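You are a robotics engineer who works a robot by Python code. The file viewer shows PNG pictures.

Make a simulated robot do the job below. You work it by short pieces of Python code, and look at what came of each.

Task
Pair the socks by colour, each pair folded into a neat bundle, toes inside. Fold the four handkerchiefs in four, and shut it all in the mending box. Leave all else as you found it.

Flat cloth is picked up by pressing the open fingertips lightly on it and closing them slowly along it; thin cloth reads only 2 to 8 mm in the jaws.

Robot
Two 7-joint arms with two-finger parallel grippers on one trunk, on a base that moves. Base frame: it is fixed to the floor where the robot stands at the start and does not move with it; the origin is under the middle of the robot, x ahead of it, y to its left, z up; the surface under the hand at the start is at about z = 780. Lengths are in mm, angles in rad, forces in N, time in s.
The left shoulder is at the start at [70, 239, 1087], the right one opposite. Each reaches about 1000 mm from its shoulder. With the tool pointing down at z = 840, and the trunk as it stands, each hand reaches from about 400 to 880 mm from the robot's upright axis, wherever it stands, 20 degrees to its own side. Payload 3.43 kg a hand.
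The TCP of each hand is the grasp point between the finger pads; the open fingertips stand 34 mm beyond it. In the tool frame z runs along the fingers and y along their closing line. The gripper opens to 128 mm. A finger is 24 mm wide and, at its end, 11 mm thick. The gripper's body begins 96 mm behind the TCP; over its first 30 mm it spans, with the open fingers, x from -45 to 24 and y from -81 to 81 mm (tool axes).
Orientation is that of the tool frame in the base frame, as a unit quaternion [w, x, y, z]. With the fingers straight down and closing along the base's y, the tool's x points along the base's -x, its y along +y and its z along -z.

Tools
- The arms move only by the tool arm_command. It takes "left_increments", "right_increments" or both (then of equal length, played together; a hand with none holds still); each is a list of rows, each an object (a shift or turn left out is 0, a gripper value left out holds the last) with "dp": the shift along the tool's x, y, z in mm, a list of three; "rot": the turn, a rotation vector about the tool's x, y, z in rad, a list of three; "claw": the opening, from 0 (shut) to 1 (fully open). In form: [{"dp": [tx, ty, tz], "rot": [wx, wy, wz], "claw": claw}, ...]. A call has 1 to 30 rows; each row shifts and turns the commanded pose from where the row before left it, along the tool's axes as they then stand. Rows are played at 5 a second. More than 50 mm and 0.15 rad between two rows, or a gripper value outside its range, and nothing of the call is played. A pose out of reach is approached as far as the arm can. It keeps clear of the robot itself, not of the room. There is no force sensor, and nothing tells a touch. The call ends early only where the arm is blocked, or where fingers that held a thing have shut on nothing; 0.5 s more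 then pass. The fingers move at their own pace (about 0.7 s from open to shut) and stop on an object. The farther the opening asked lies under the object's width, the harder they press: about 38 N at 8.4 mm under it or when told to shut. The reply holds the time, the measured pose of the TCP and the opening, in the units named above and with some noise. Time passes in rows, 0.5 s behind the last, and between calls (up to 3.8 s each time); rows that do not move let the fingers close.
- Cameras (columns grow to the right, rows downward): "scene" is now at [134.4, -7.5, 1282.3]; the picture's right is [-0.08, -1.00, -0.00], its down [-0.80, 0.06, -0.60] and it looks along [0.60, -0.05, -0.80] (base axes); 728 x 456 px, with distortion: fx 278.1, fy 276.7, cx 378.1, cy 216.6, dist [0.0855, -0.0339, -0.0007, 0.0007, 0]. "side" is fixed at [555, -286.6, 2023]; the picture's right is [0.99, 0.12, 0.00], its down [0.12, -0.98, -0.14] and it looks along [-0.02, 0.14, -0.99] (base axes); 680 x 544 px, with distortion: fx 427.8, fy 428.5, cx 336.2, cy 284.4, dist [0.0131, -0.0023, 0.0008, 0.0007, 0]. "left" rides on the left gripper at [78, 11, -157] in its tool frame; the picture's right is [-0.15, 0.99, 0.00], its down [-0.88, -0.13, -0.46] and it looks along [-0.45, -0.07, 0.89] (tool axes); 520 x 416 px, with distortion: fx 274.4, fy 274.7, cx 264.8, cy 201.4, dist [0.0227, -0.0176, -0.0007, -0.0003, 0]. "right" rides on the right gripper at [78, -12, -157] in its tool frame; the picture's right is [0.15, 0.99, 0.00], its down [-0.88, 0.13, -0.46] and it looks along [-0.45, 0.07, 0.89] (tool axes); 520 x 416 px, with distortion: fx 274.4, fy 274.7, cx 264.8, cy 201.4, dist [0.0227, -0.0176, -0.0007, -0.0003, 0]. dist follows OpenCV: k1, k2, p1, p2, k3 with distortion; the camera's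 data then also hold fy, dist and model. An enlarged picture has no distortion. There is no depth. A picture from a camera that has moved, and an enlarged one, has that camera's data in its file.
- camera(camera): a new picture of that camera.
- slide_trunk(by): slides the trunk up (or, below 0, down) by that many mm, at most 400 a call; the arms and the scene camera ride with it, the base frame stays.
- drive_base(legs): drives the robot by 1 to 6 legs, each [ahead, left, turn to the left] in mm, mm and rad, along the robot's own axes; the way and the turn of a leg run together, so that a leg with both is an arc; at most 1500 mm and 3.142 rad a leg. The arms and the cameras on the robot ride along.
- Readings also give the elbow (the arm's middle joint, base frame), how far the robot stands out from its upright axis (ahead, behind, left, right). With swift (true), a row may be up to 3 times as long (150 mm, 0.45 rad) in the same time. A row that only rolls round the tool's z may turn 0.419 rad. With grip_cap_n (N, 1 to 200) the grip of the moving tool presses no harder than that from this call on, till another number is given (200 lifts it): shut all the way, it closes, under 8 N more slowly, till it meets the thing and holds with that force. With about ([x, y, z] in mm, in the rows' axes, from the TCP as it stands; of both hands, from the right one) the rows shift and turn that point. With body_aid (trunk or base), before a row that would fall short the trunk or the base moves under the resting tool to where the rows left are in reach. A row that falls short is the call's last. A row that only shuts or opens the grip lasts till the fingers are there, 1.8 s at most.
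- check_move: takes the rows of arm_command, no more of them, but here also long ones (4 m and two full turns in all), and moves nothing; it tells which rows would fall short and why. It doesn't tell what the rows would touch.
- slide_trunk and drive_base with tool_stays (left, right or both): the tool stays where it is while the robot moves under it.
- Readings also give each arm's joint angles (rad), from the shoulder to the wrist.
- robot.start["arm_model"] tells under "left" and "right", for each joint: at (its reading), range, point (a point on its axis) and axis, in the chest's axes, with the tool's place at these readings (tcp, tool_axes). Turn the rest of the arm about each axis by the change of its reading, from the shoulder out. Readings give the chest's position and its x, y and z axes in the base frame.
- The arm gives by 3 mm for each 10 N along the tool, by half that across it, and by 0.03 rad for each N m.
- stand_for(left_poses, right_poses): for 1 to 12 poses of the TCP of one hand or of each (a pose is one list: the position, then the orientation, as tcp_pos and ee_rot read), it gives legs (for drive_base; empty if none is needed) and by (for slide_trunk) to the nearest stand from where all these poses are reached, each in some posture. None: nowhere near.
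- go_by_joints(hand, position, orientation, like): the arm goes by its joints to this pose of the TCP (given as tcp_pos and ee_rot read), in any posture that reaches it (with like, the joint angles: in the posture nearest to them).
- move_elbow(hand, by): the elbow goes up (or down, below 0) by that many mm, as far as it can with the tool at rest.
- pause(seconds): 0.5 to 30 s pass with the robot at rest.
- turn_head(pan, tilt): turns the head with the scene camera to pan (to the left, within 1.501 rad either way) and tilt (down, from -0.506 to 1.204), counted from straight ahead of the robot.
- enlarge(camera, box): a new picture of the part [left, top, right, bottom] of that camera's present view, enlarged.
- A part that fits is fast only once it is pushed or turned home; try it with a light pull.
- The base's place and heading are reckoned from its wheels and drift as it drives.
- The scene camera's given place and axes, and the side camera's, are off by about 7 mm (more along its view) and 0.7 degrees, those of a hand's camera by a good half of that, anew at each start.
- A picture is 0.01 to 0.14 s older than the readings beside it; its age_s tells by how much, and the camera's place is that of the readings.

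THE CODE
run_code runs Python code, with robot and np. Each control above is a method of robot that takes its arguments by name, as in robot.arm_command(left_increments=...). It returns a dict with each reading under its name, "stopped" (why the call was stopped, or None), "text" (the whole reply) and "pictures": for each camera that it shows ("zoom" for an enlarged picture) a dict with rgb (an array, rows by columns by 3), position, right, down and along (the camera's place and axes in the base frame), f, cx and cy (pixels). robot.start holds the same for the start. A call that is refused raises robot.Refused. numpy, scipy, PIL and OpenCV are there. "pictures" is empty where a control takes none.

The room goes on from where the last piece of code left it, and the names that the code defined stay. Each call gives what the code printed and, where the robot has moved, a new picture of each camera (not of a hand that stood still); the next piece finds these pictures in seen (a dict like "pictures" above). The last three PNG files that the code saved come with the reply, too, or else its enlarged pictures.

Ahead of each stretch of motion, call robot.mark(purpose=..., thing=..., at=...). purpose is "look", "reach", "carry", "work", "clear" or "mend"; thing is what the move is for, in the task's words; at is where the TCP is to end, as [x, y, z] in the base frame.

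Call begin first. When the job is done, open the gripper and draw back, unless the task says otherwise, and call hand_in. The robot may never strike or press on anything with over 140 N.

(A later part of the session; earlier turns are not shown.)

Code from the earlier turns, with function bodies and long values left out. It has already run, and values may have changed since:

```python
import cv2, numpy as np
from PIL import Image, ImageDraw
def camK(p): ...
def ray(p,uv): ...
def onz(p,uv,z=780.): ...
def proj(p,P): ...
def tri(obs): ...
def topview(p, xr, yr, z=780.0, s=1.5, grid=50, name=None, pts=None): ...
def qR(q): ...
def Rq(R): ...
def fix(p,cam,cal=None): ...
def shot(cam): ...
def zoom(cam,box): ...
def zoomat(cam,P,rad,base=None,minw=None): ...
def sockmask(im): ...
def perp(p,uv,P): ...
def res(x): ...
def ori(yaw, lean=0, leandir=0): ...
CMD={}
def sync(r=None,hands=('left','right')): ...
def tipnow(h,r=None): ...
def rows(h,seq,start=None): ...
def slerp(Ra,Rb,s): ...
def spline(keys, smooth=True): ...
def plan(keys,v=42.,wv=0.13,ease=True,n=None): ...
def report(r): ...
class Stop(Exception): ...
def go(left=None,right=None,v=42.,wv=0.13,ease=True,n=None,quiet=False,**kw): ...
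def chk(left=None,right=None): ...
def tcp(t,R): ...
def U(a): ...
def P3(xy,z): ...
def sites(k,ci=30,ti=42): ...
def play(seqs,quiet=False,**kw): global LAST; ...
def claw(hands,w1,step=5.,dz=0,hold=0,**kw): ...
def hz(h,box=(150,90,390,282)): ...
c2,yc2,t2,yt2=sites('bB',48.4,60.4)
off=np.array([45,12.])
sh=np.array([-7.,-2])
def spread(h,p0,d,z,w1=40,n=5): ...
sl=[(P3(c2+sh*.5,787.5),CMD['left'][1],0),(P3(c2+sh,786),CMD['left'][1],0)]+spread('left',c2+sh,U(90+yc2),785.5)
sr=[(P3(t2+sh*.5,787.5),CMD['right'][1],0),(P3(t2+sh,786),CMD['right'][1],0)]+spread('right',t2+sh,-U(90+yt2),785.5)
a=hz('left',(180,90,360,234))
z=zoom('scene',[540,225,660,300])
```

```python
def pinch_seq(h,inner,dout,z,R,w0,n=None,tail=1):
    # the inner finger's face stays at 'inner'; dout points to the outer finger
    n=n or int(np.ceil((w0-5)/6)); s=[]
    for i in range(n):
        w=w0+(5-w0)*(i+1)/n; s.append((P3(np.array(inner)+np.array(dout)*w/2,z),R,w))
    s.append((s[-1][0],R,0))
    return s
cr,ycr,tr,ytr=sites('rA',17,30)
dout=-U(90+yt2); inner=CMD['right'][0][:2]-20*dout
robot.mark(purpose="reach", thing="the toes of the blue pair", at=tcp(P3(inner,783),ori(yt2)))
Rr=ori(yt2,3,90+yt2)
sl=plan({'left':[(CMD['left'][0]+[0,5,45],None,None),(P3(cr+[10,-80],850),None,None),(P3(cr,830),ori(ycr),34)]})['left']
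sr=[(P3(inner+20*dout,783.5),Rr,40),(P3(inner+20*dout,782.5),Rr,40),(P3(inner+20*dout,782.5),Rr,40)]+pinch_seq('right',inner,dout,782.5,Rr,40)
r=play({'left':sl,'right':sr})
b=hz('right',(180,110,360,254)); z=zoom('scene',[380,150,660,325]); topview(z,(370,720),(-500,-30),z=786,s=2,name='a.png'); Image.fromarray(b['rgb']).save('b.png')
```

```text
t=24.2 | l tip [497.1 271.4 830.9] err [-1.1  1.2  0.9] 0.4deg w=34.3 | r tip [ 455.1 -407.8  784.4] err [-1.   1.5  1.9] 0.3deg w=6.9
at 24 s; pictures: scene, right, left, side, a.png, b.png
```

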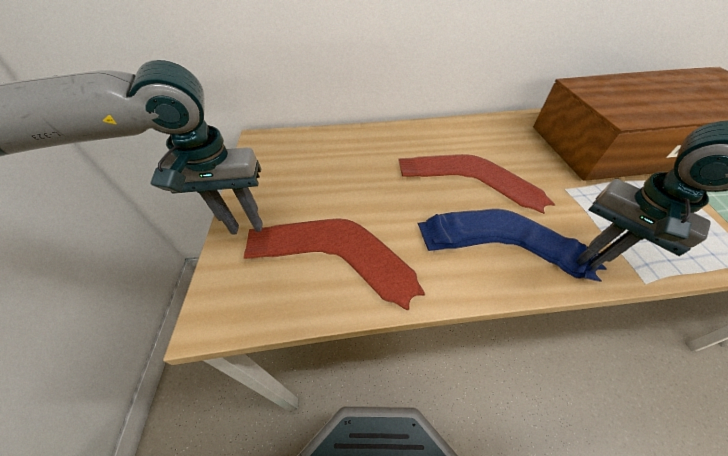

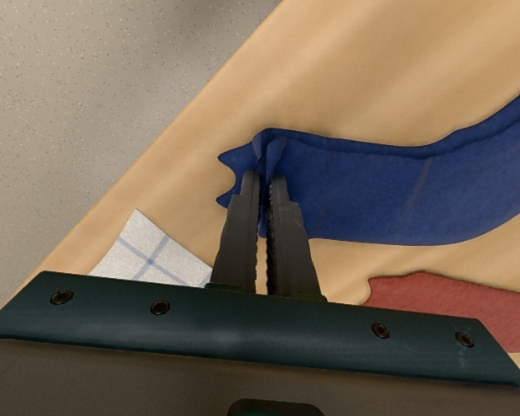

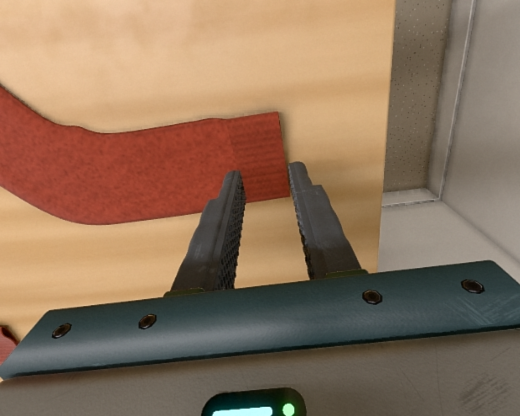

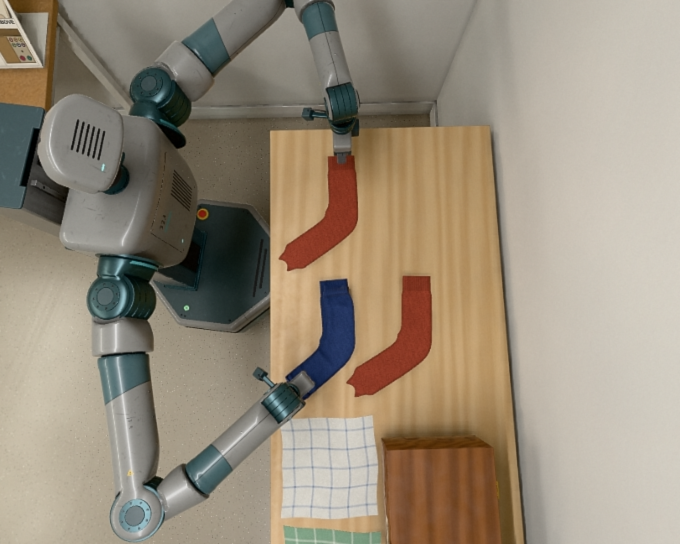

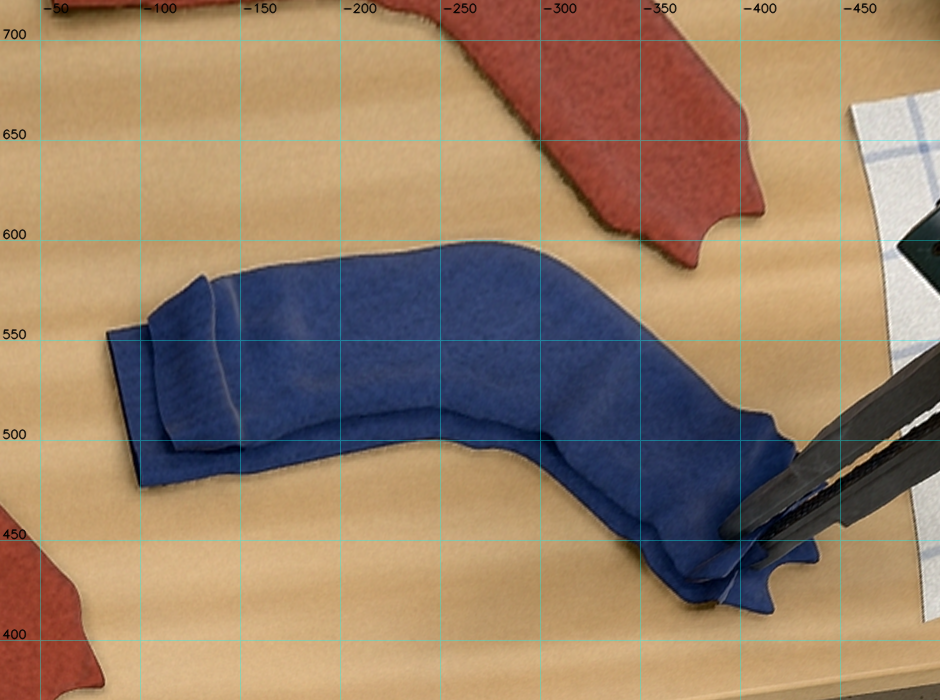

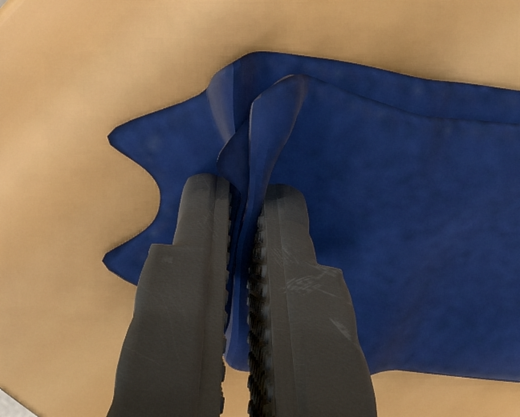

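```python
def arc(h,end,zend,height,yaw1,lean1,ldir,n=8,lean0=0,yaw0=None,s0=0,s1=1,start=None):
    t0=CMD[h][0] if start is None else start; keys=[]
    for s in np.linspace(s0,s1,n+1)[1:]:
        a=np.pi*s; f=(1-np.cos(a))/2
        xy=t0[:2]+(np.array(end)-t0[:2])*f; z=t0[2]+(zend-t0[2])*f+height*np.sin(a)
        g=np.clip((s-0.1)/0.8,0,1)
        keys.append((P3(xy,z),ori(yaw0+(yaw1-yaw0)*g,lean0+(lean1-lean0)*g,ldir),None))
    return keys
Gend=np.array([541,-257.])
keys=arc('right',Gend,806,72,-17,40,-107,yaw0=-43,lean0=-3)
chk(right=keys)
robot.mark(purpose="work", thing="fold the blue pair's toes in", at=tcp(keys[-1][0],keys[-1][1]))
r=go(right=keys[:5],v=28,wv=0.11)
z=zoom('scene',[380,130,660,305])
```

```text
every row is in reach
t=27.0 | l tip [497.1 271.9 830.7] err [-1.1  1.7  0.7] 0.4deg w=34.3 | r tip [ 514.1 -303.1  866. ] err [-0.7  0.9  0.8] 0.1deg w=6.6
at 27 s; pictures: scene, right, side, 100_zoom.png
```

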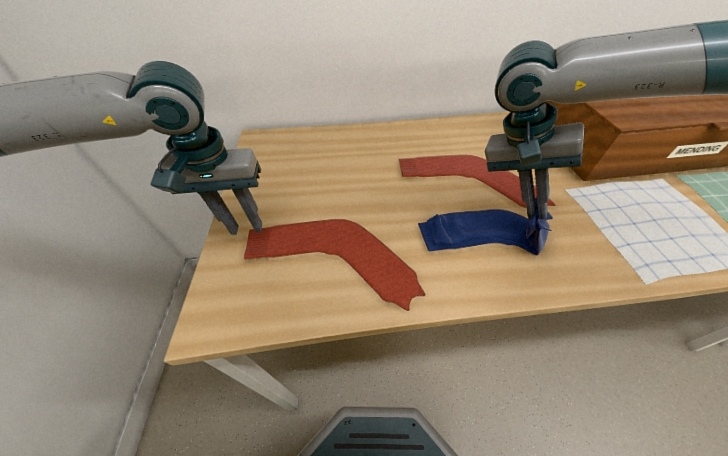

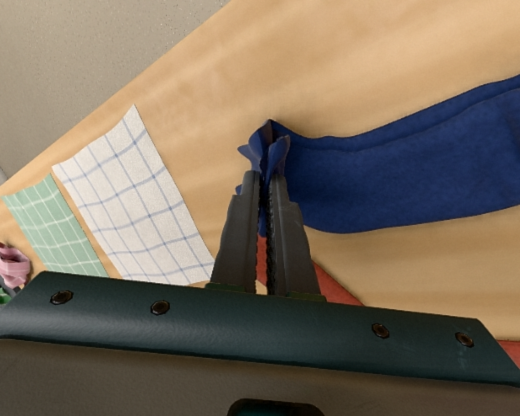

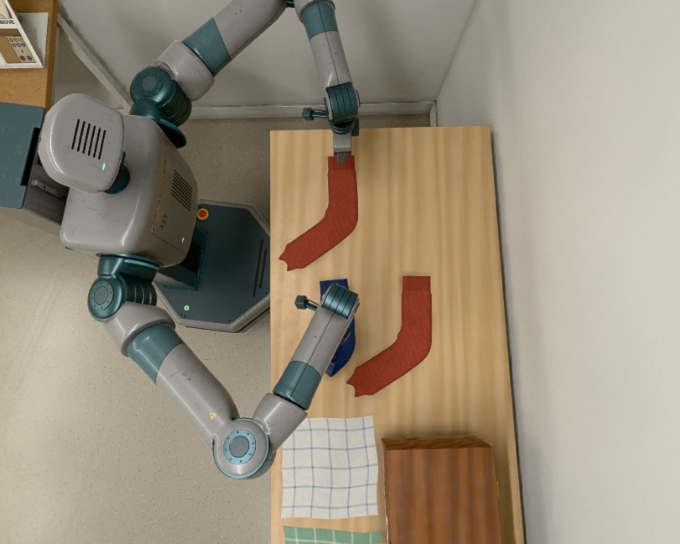

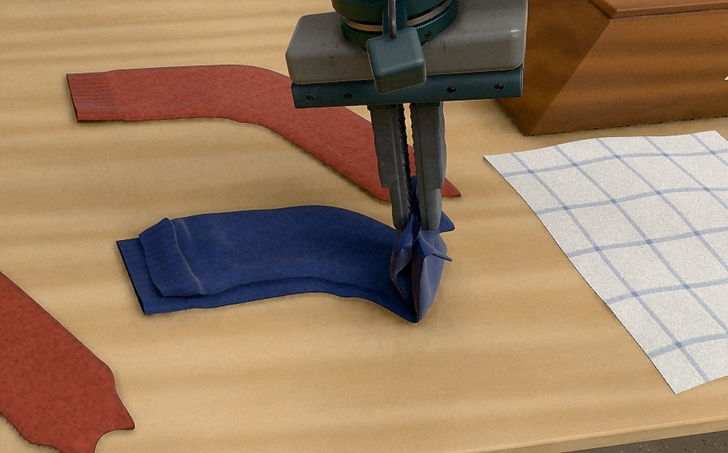

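```python
r=go(right=keys[5:],v=24,wv=0.11)
z=zoom('scene',[400,170,600,295]); topview(z,(420,680),(-420,-40),z=790,s=2.5,name='a.png'); Image.fromarray(z['rgb']).save('b.png')
```

```text
t=28.7 | l tip [497.1 272.3 830.7] err [-1.1  2.1  0.7] 0.4deg w=34.3 | r tip [ 540.3 -256.1  806.9] err [-0.7  0.9  0.9] 0.2deg w=6.4
at 29 s; pictures: scene, right, side, a.png, b.png
```

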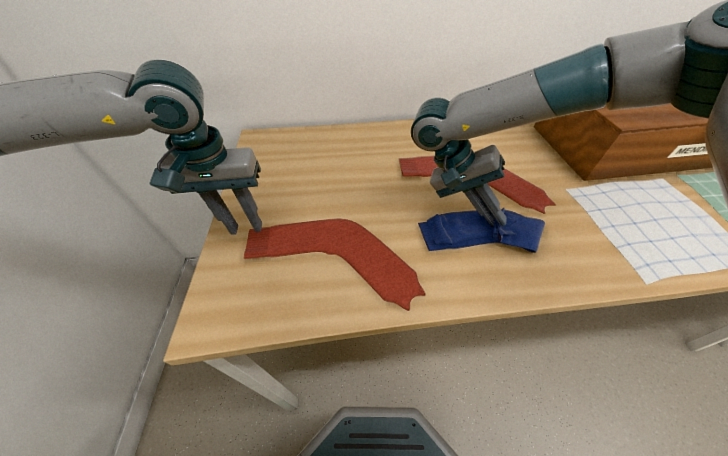

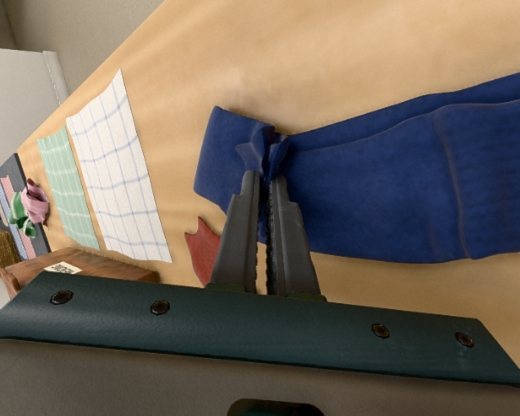

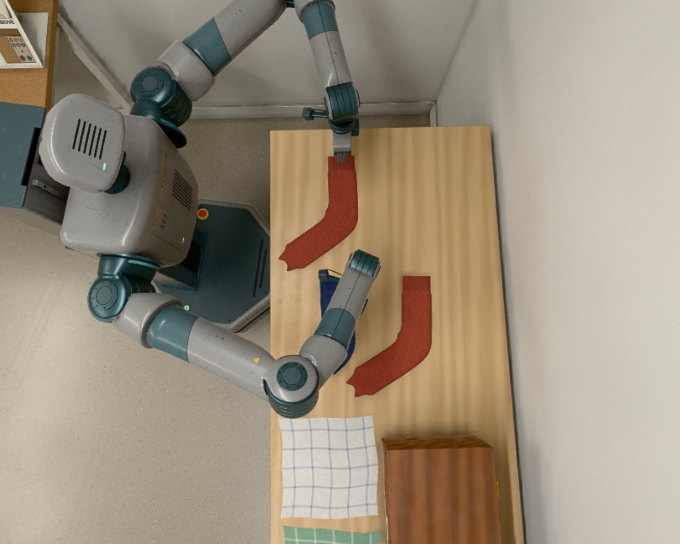

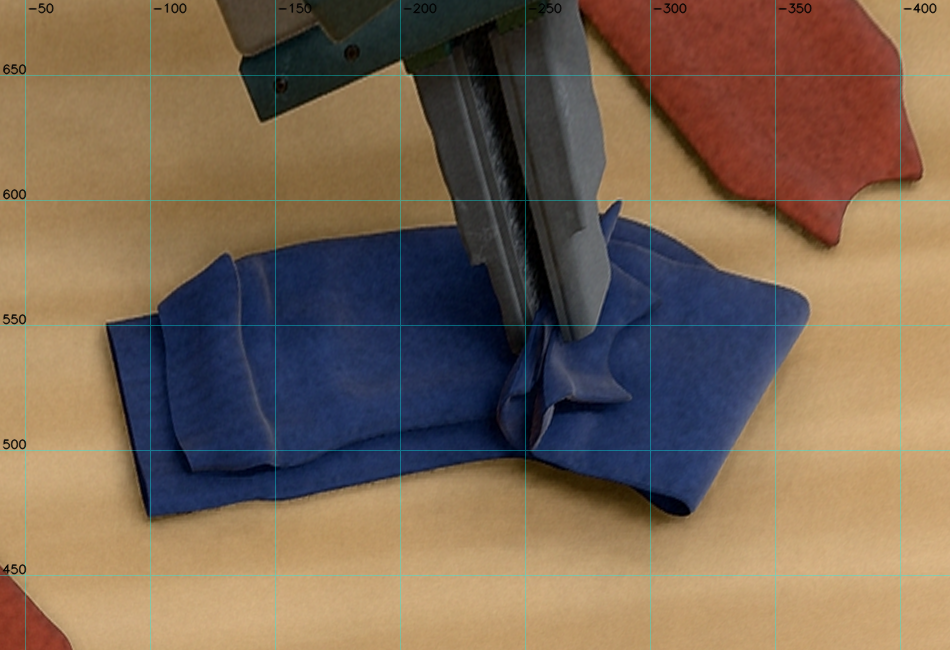

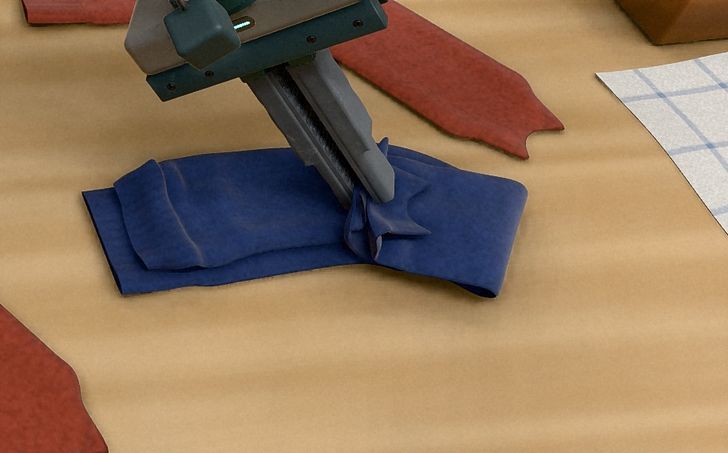

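```python
t0,Rf,_=CMD['right']; zax=Rf[:,2]
robot.mark(purpose="reach", thing="the cuffs of the blue pair", at=tcp(P3((520,-105),783),ori(12)))
t1=t0+[0,2,-5]
play({'right':[(t1,Rf,0),(t1+[0,0,2],Rf,14),(t1+[0,0,4],Rf,22)]},quiet=True)
r=go(right=[(t1-zax*14+P3(U(73)*18,6),Rf,26),(P3((540,-170),845),ori(-3,20,-107),34),(P3((521,-104),815),ori(12,6,-78),34)],v=36)
z=zoom('scene',[400,170,600,295]); topview(z,(420,680),(-420,-40),z=790,s=2.5,name='a.png'); Image.fromarray(z['rgb']).save('b.png')
```

```text
t=32.1 | l tip [497.1 272.3 830.6] err [-1.   2.1  0.6] 0.3deg w=34.3 | r tip [ 520.2 -103.   816. ] err [-0.8  1.   1. ] 0.2deg w=34.6
at 32 s; pictures: scene, right, side, a.png, b.png
```

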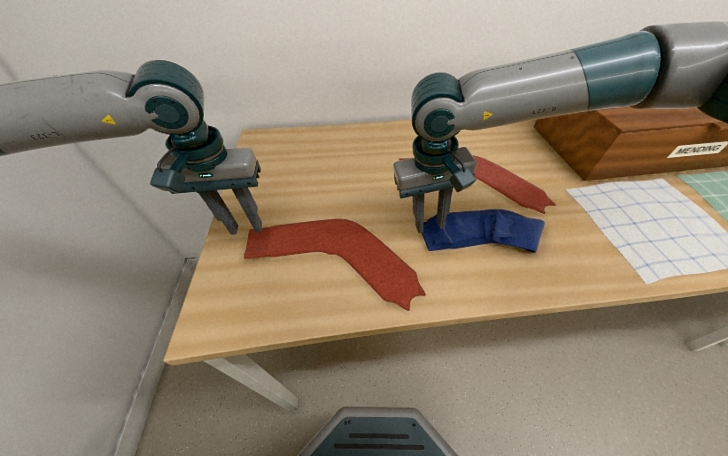

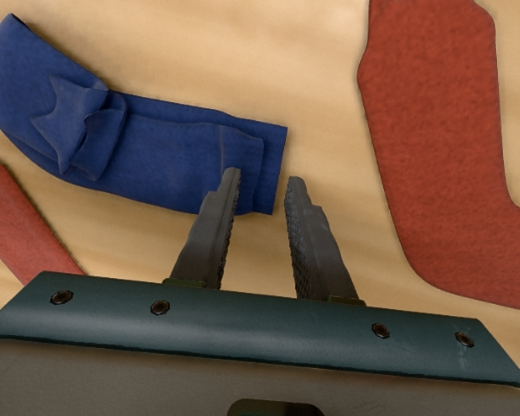

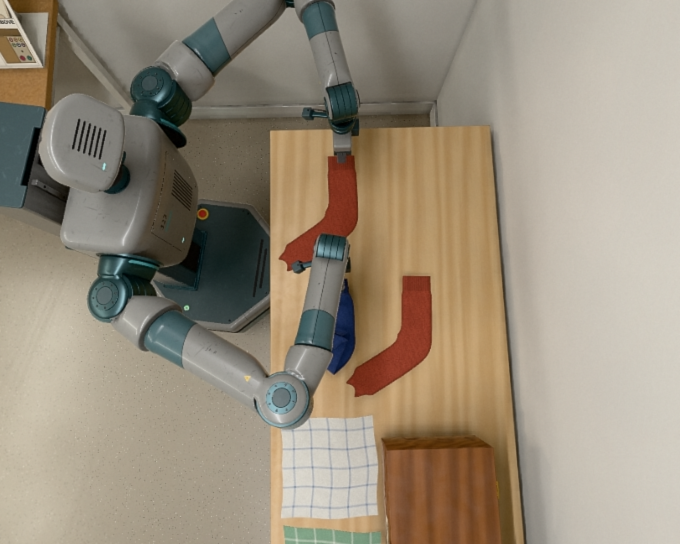

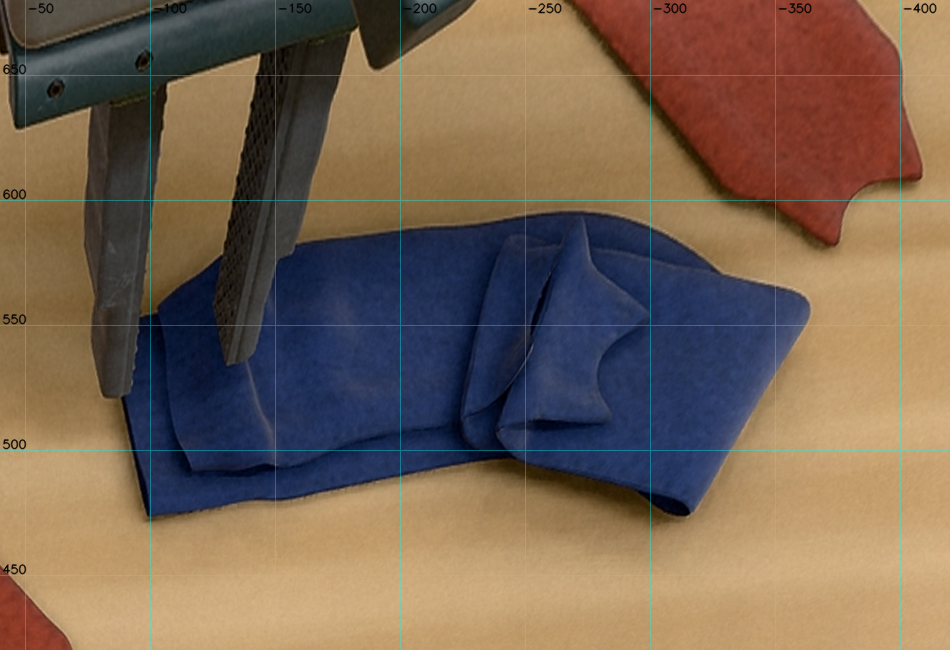

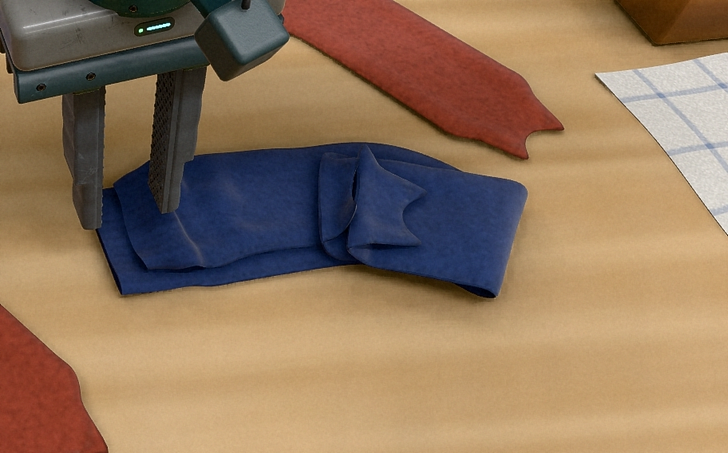

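```python
Rr=ori(12,6,-78); dout=U(102); inner=np.array([531.5,-123.])
go(right=[(P3(inner+18*dout,790),Rr,36),(P3(inner+18*dout,781.3),Rr,36)],v=14)
r=play({'right':pinch_seq('right',inner,dout,781.3,Rr,36)})
b=hz('right',(180,110,360,254)); z=zoom('scene',[400,170,600,295])
```

```text
t=33.2 | l tip [497.  272.3 830.7] err [-1.2  2.1  0.7] 0.4deg w=34.3 | r tip [ 526.3 -104.2  783.5] err [-1.4  1.2  2.2] 0.2deg w=34.6 
t=35.2 | l tip [497.  272.5 830.6] err [-1.2  2.3  0.6] 0.4deg w=34.3 | r tip [ 530.1 -119.2  784. ] err [-0.9  1.4  2.7] 0.1deg w=4.1
at 35 s; pictures: scene, right, side, 111_zoom.png, 112_zoom.png
```

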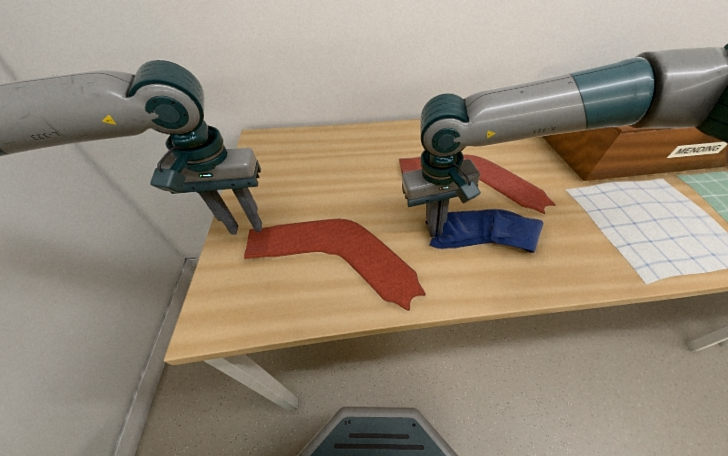

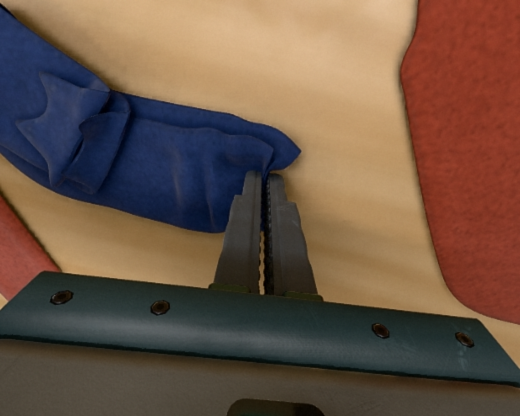

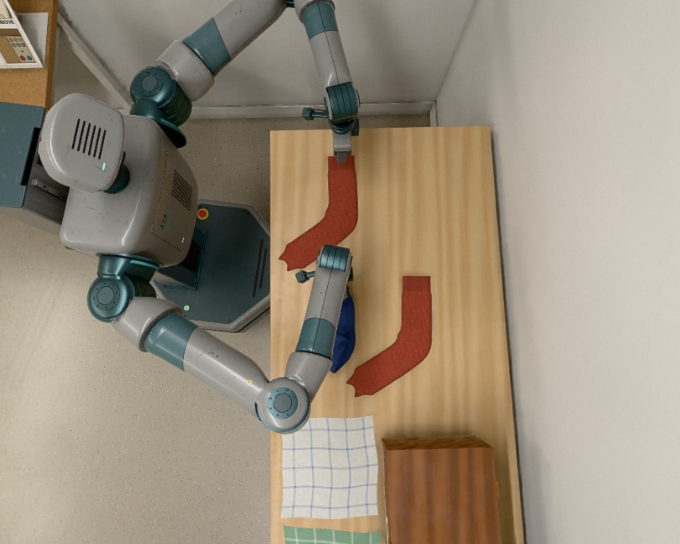

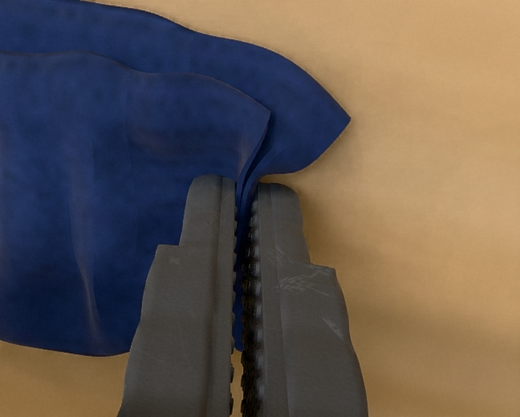

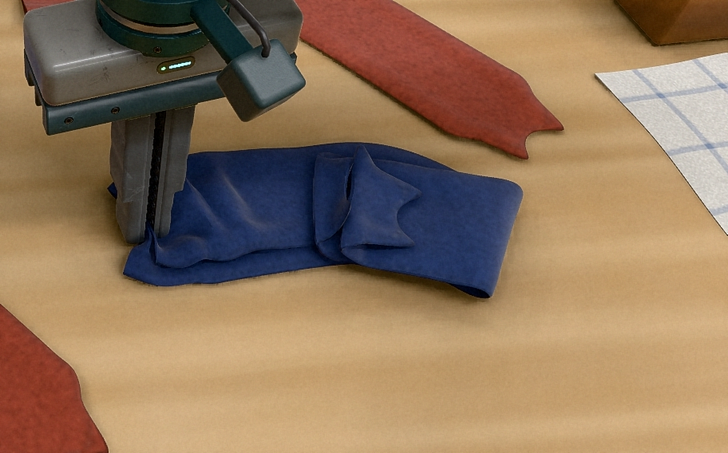

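```python
keys=arc('right',(528,-303),814,76,-10,45,85,yaw0=12,lean0=-6)
robot.mark(purpose="work", thing="fold the blue pair's cuffs over the toes", at=tcp(keys[-1][0],keys[-1][1]))
chk(right=keys)
r=go(right=keys,v=28,wv=0.11)
z=zoom('scene',[430,170,610,283]); topview(z,(440,660),(-400,-160),z=795,s=3,name='a.png'); Image.fromarray(z['rgb']).save('b.png')
```

```text
every row is in reach
t=39.1 | l tip [497.  271.2 830.9] err [-1.1  1.   0.9] 0.3deg w=34.3 | r tip [ 527.  -302.4  814.8] err [-1.   0.6  0.8] 0.2deg w=3.6
at 39 s; pictures: scene, right, side, a.png, b.png
```

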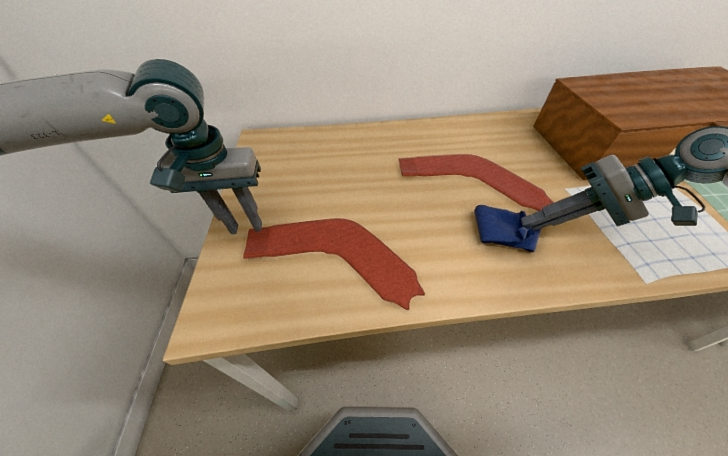

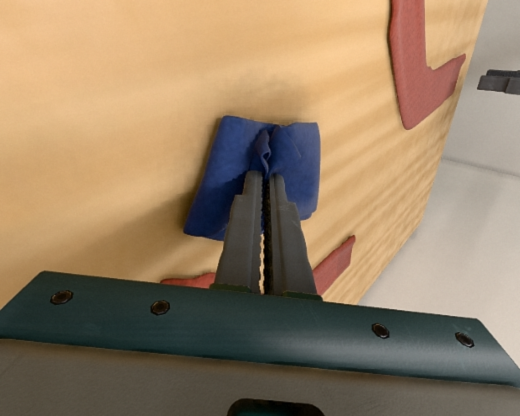

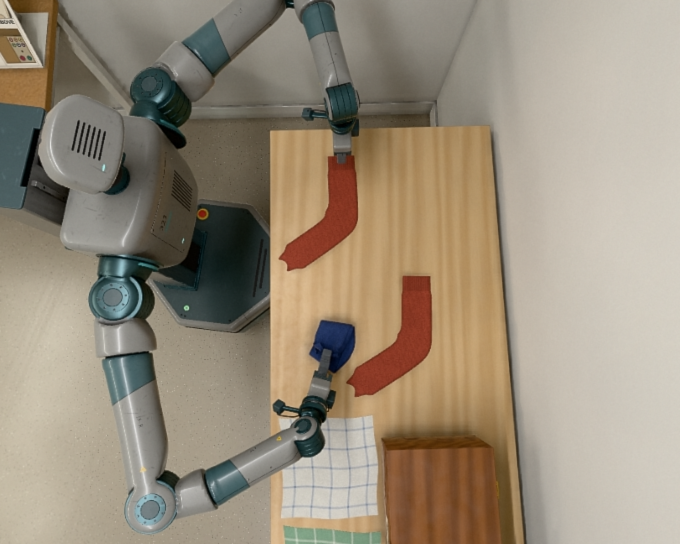

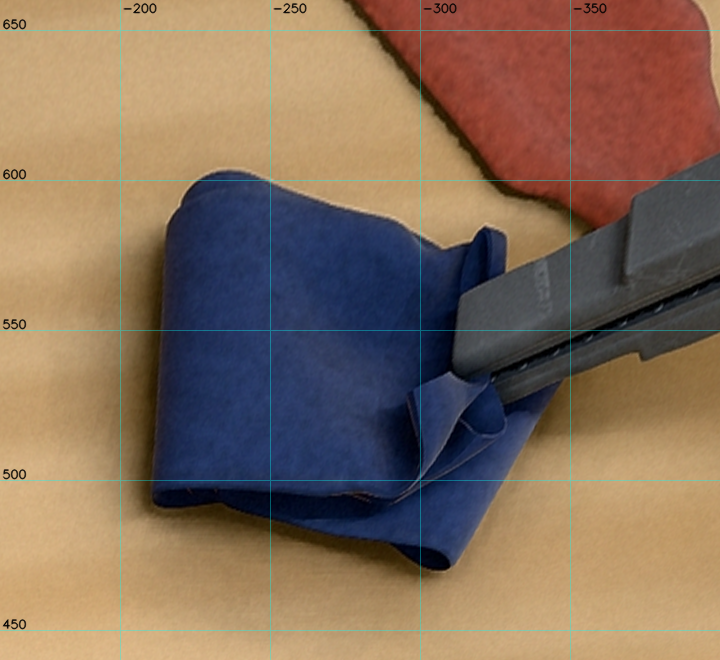

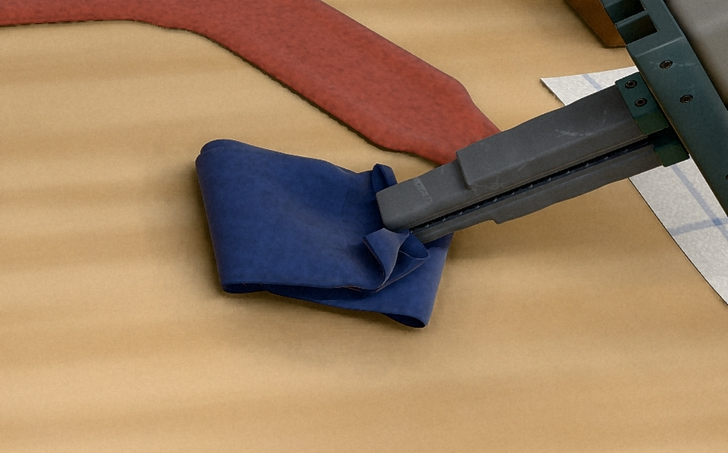

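```python
t0,Rf,_=CMD['right']; zax=Rf[:,2]
robot.mark(purpose="clear", thing="the blue bundle", at=tcp(t0+[0,-40,40],Rf))
t1=t0+[0,-1,-6]
play({'right':[(t1,Rf,0),(t1+[0,0,2],Rf,14),(t1+[0,0,4],Rf,22)]},quiet=True)
r=go(right=[(t1-zax*10+P3(U(-95)*22,6),Rf,26),(t1+[-10,-40,50],ori(-14,36,85),30)],v=30,ease=False)
z=zoom('scene',[430,170,610,283]); topview(z,(440,660),(-400,-160),z=795,s=3,name='a.png'); Image.fromarray(z['rgb']).save('b.png')
```

```text
t=41.4 | l tip [497.  271.1 830.9] err [-1.1  0.9  0.9] 0.3deg w=34.3 | r tip [ 517.4 -343.8  858.6] err [-0.6  0.2  0.6] 0.3deg w=30.7
at 41 s; pictures: scene, right, side, a.png, b.png
```

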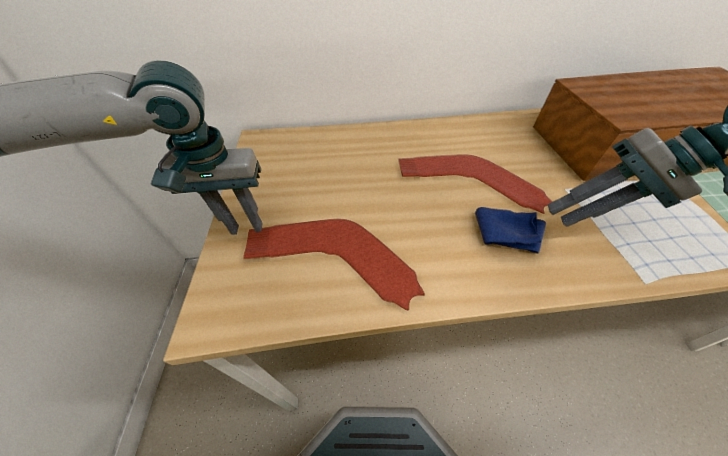

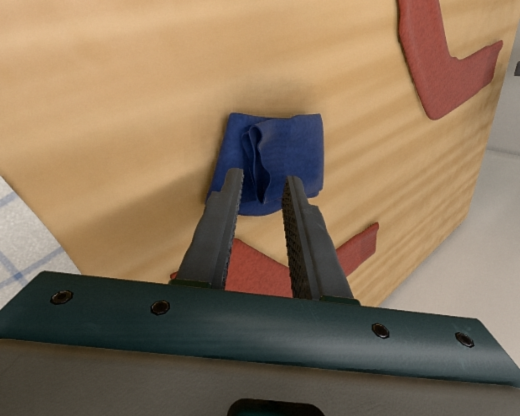

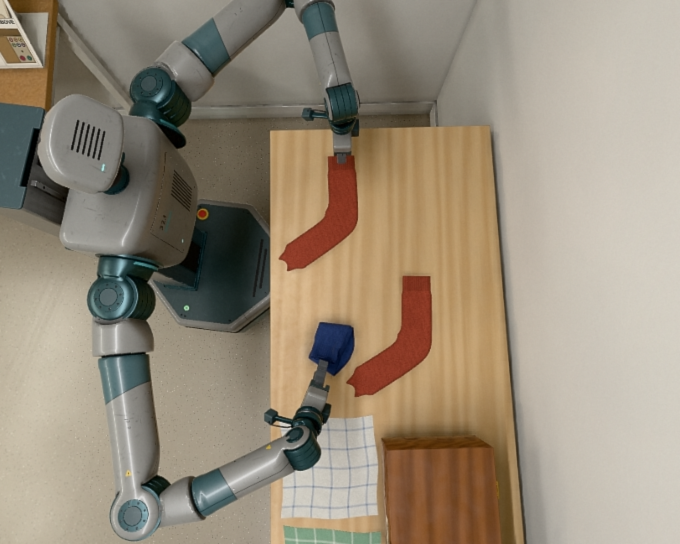

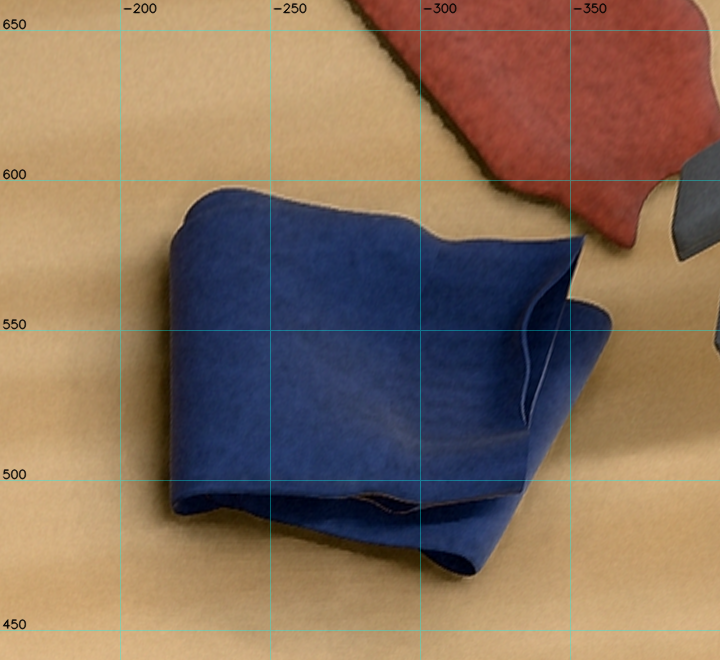

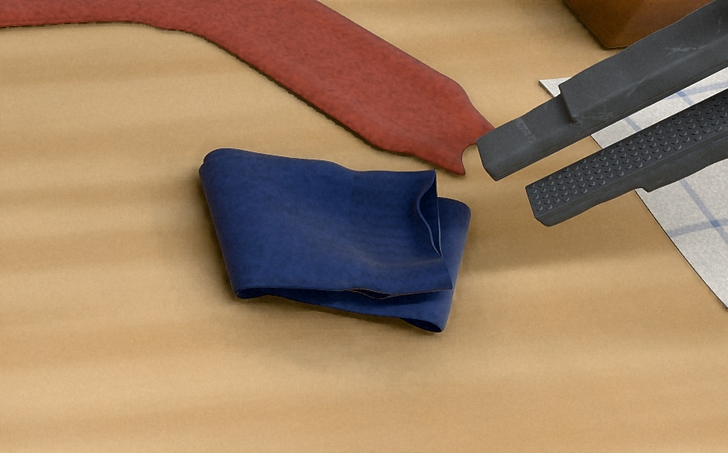

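```python
cr,ycr,tr,ytr=sites('rA',23-13.5,35-13.5)
Rl=ori(ycr,4,ycr-90); Rr=ori(ytr,4,ytr+90)
robot.mark(purpose="reach", thing="the near red sock", at=tcp(P3(tr,781),Rr))
kr=[(np.array([470,-240,865.]),ori(-28,18,70),27),(P3(tr+[5,-20],840),Rr,27),(P3(tr,800),Rr,27)]
kl=[(P3(cr,826),Rl,27),(P3(cr,815),Rl,27),(P3(cr,800),Rl,27)]
chk(left=kl,right=kr+[(P3(tr,780),Rr,27)])
r=go(left=kl,right=kr)
a=shot('left'); b=shot('right')
topview(a,(420,580),(190,350),z=783,s=3,grid=20,name='a.png',pts=[cr]); topview(b,(310,470),(-130,30),z=783,s=3,grid=20,name='b.png',pts=[tr])
```

```text
Traceback (most recent call last):
  File "code25", line 7, in <module>
    chk(left=kl,right=kr+[(P3(tr,780),Rr,27)])
    ~~~^^^^^^^^^^^^^^^^^^^^^^^^^^^^^^^^^^^^^^^
  File "code10", line 83, in chk
    print(robot.check_move(**a)['text'])
          ~~~~~~~~~~~~~~~~^^^^^
Refused: give rows for one hand, or as many for the one as for the other
at 41 s; pictures: none, as the robot has not moved
```

```python
chk(left=kl+[(P3(cr,780),Rl,27)],right=kr+[(P3(tr,780),Rr,27)])
r=go(left=kl,right=kr)
a=shot('left'); b=shot('right')
topview(a,(420,580),(190,350),z=783,s=3,grid=20,name='a.png',pts=[cr]); topview(b,(310,470),(-130,30),z=783,s=3,grid=20,name='b.png',pts=[tr])
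```

```text
every row is in reach
t=45.1 | l tip [495.7 277.8 800.5] err [-1.3  0.2  0.5] 0.1deg w=27.3 | r tip [381.6 -53.6 800.4] err [-0.5  0.2  0.4] 0.3deg w=27.7
at 45 s; pictures: scene, right, left, side, a.png, b.png
```

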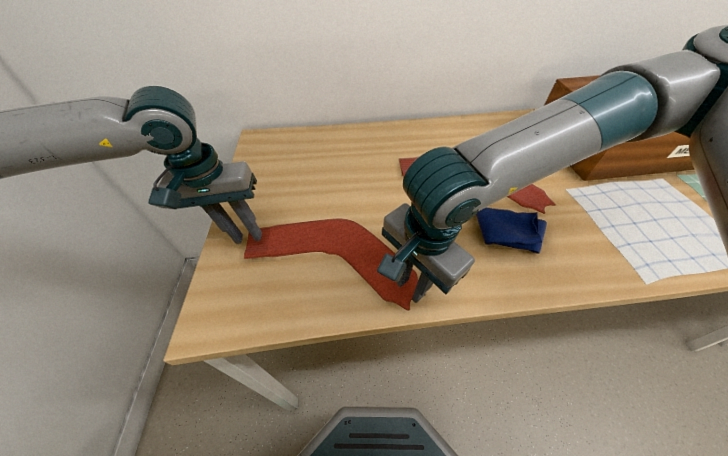

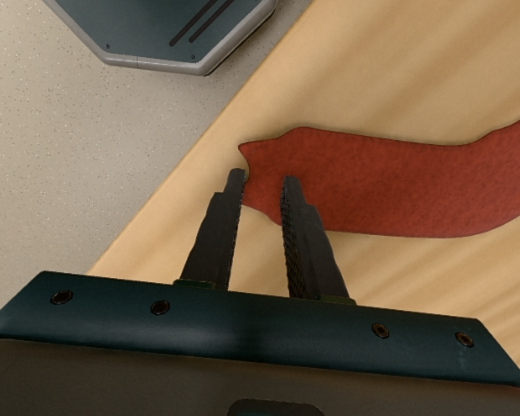

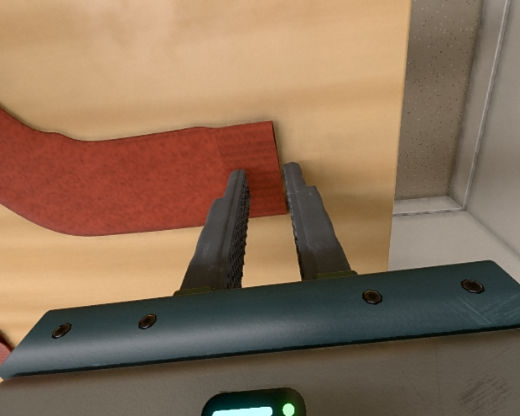

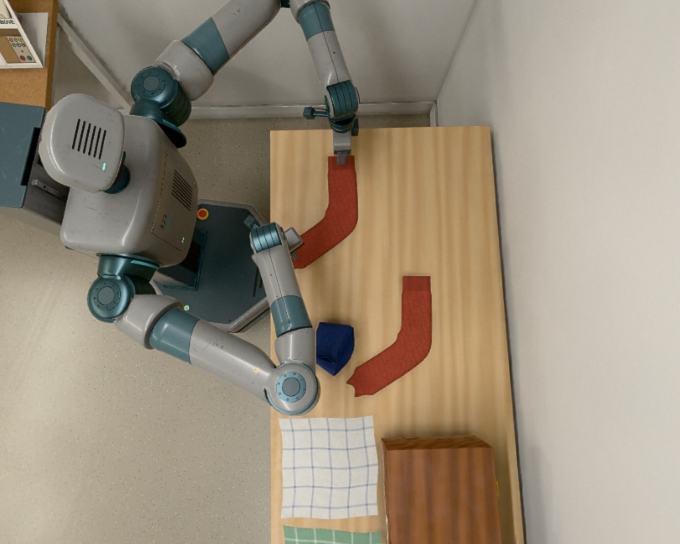

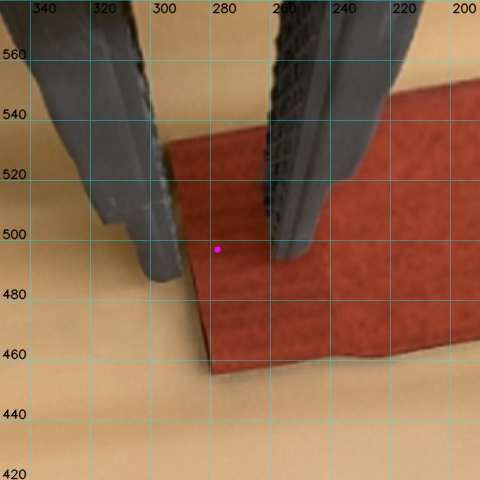

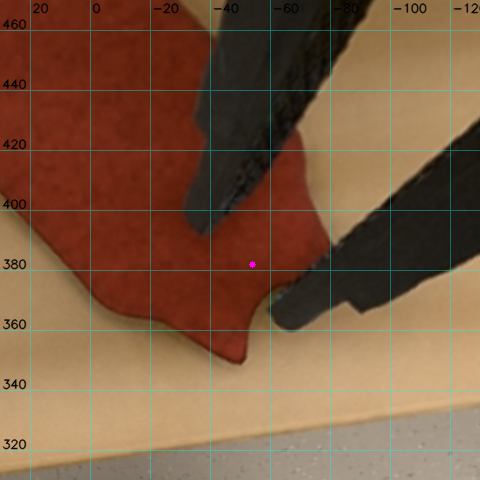

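```python
tr=tr+[-2,0]; cr=cr+[-0.5,0]
go(left=[(P3(cr,788),None,None),(P3(cr,780.2),None,None)],right=[(P3(tr,788),None,None),(P3(tr,780.2),None,None)],v=12)
dl=U(90+ycr); dr=-U(90+ytr)
r=play({'left':pinch_seq('left',cr-13.5*dl,dl,780.2,Rl,27),'right':pinch_seq('right',tr-13.5*dr,dr,780.2,Rr,27)})
a=hz('left',(180,100,360,244)); b=hz('right',(180,100,360,244))
```

```text
t=46.5 | l tip [495.3 278.  781.6] err [-1.2  0.4  1.4] 0.2deg w=27.3 | r tip [379.3 -53.5 782. ] err [-0.9  0.4  1.8] 0.4deg w=26.6 
t=48.3 | l tip [497.2 267.1 782.1] err [-1.   0.3  1.9] 0.3deg w=2.5 | r tip [386.9 -46.6 782.4] err [-1.3 -0.3  2.2] 0.2deg w=2.2
at 48 s; pictures: scene, right, left, side, 129_zoom.png, 130_zoom.png
```

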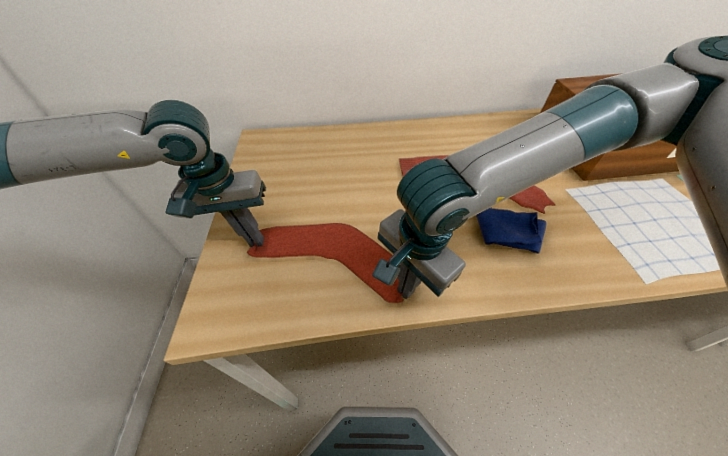

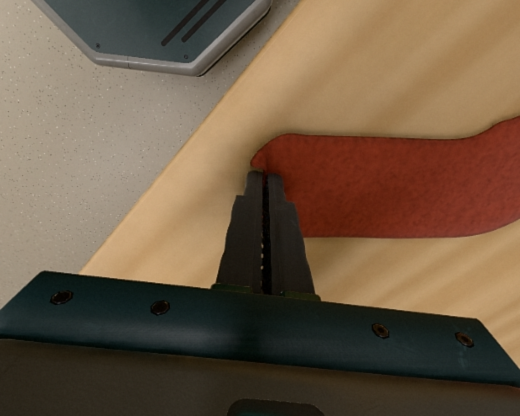

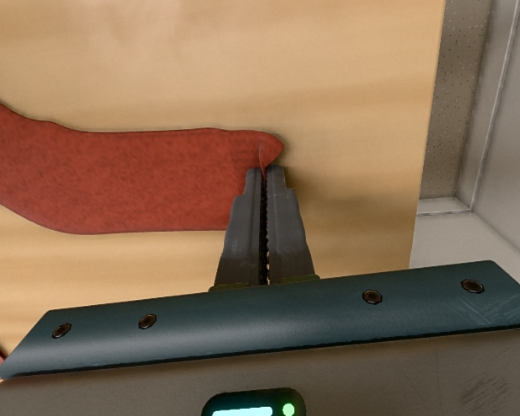

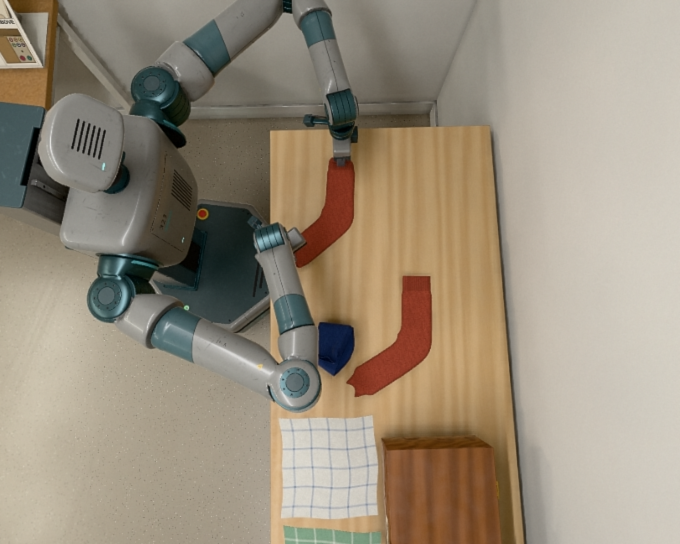

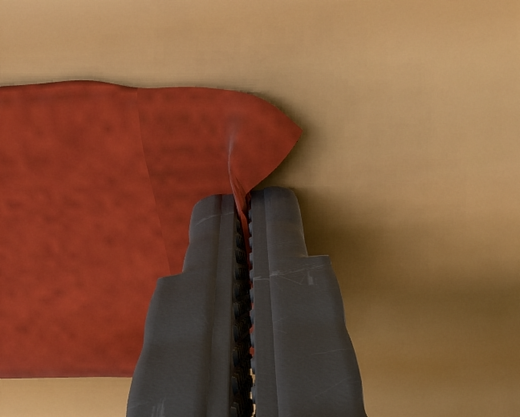

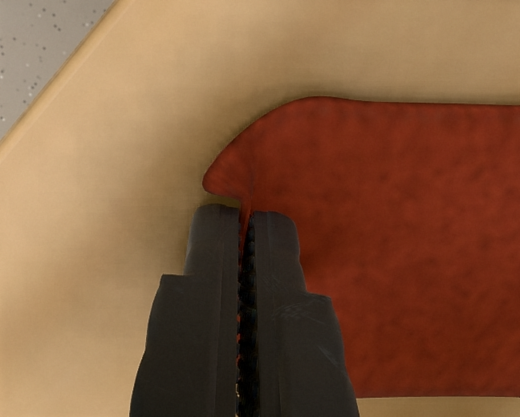

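```python
c2,yc2,t2,yt2=sites('rB',20.5,32.5)
c=CMD['left'][0][:2].copy(); t=CMD['right'][0][:2].copy()
print(np.linalg.norm(c-t),np.linalg.norm(c2-t2))
Rl2=ori(yc2,4,yc2-90); Rr2=ori(yt2,4,yt2+90)
robot.mark(purpose="carry", thing="the red sock onto its mate", at=tcp(P3(c2,788),Rl2))
nrm=np.array([0.914,-0.407]); off=nrm*35
kl=[(P3(c,800),None,None),(P3(c+[10,-10],875),None,None),(P3((c+c2+off)/2,915),slerp(Rl,Rl2,.5),None),(P3(c2+off,890),Rl2,None)]
kr=[(P3(t,800),None,None),(P3(t+[10,-10],875),None,None),(P3((t+t2+off)/2,915),slerp(Rr,Rr2,.5),None),(P3(t2+off,890),Rr2,None)]
r=go(left=kl,right=kr,v=36)
zs=zoom('side',[330,260,490,388+20]); zc=zoom('scene',[380,90,620,240])
```

```text
331.8615501136663 332.11521351897227
  >> left hand out of reach, approached as far as the arm can: row 16 (row 16: the arm is stretched; short by 11.0 mm and 0.0 rad)
t=53.5 | l tip [781.8 -74.1 896.7] err [-12.2  14.5   6.7] 0.2deg w=2.5 | r tip [ 655.1 -383.9  893.8] err [-7.8  9.8  3.8] 0.3deg w=2.2
at 54 s; pictures: scene, right, left, side, 133_zoom.png, 134_zoom.png
```

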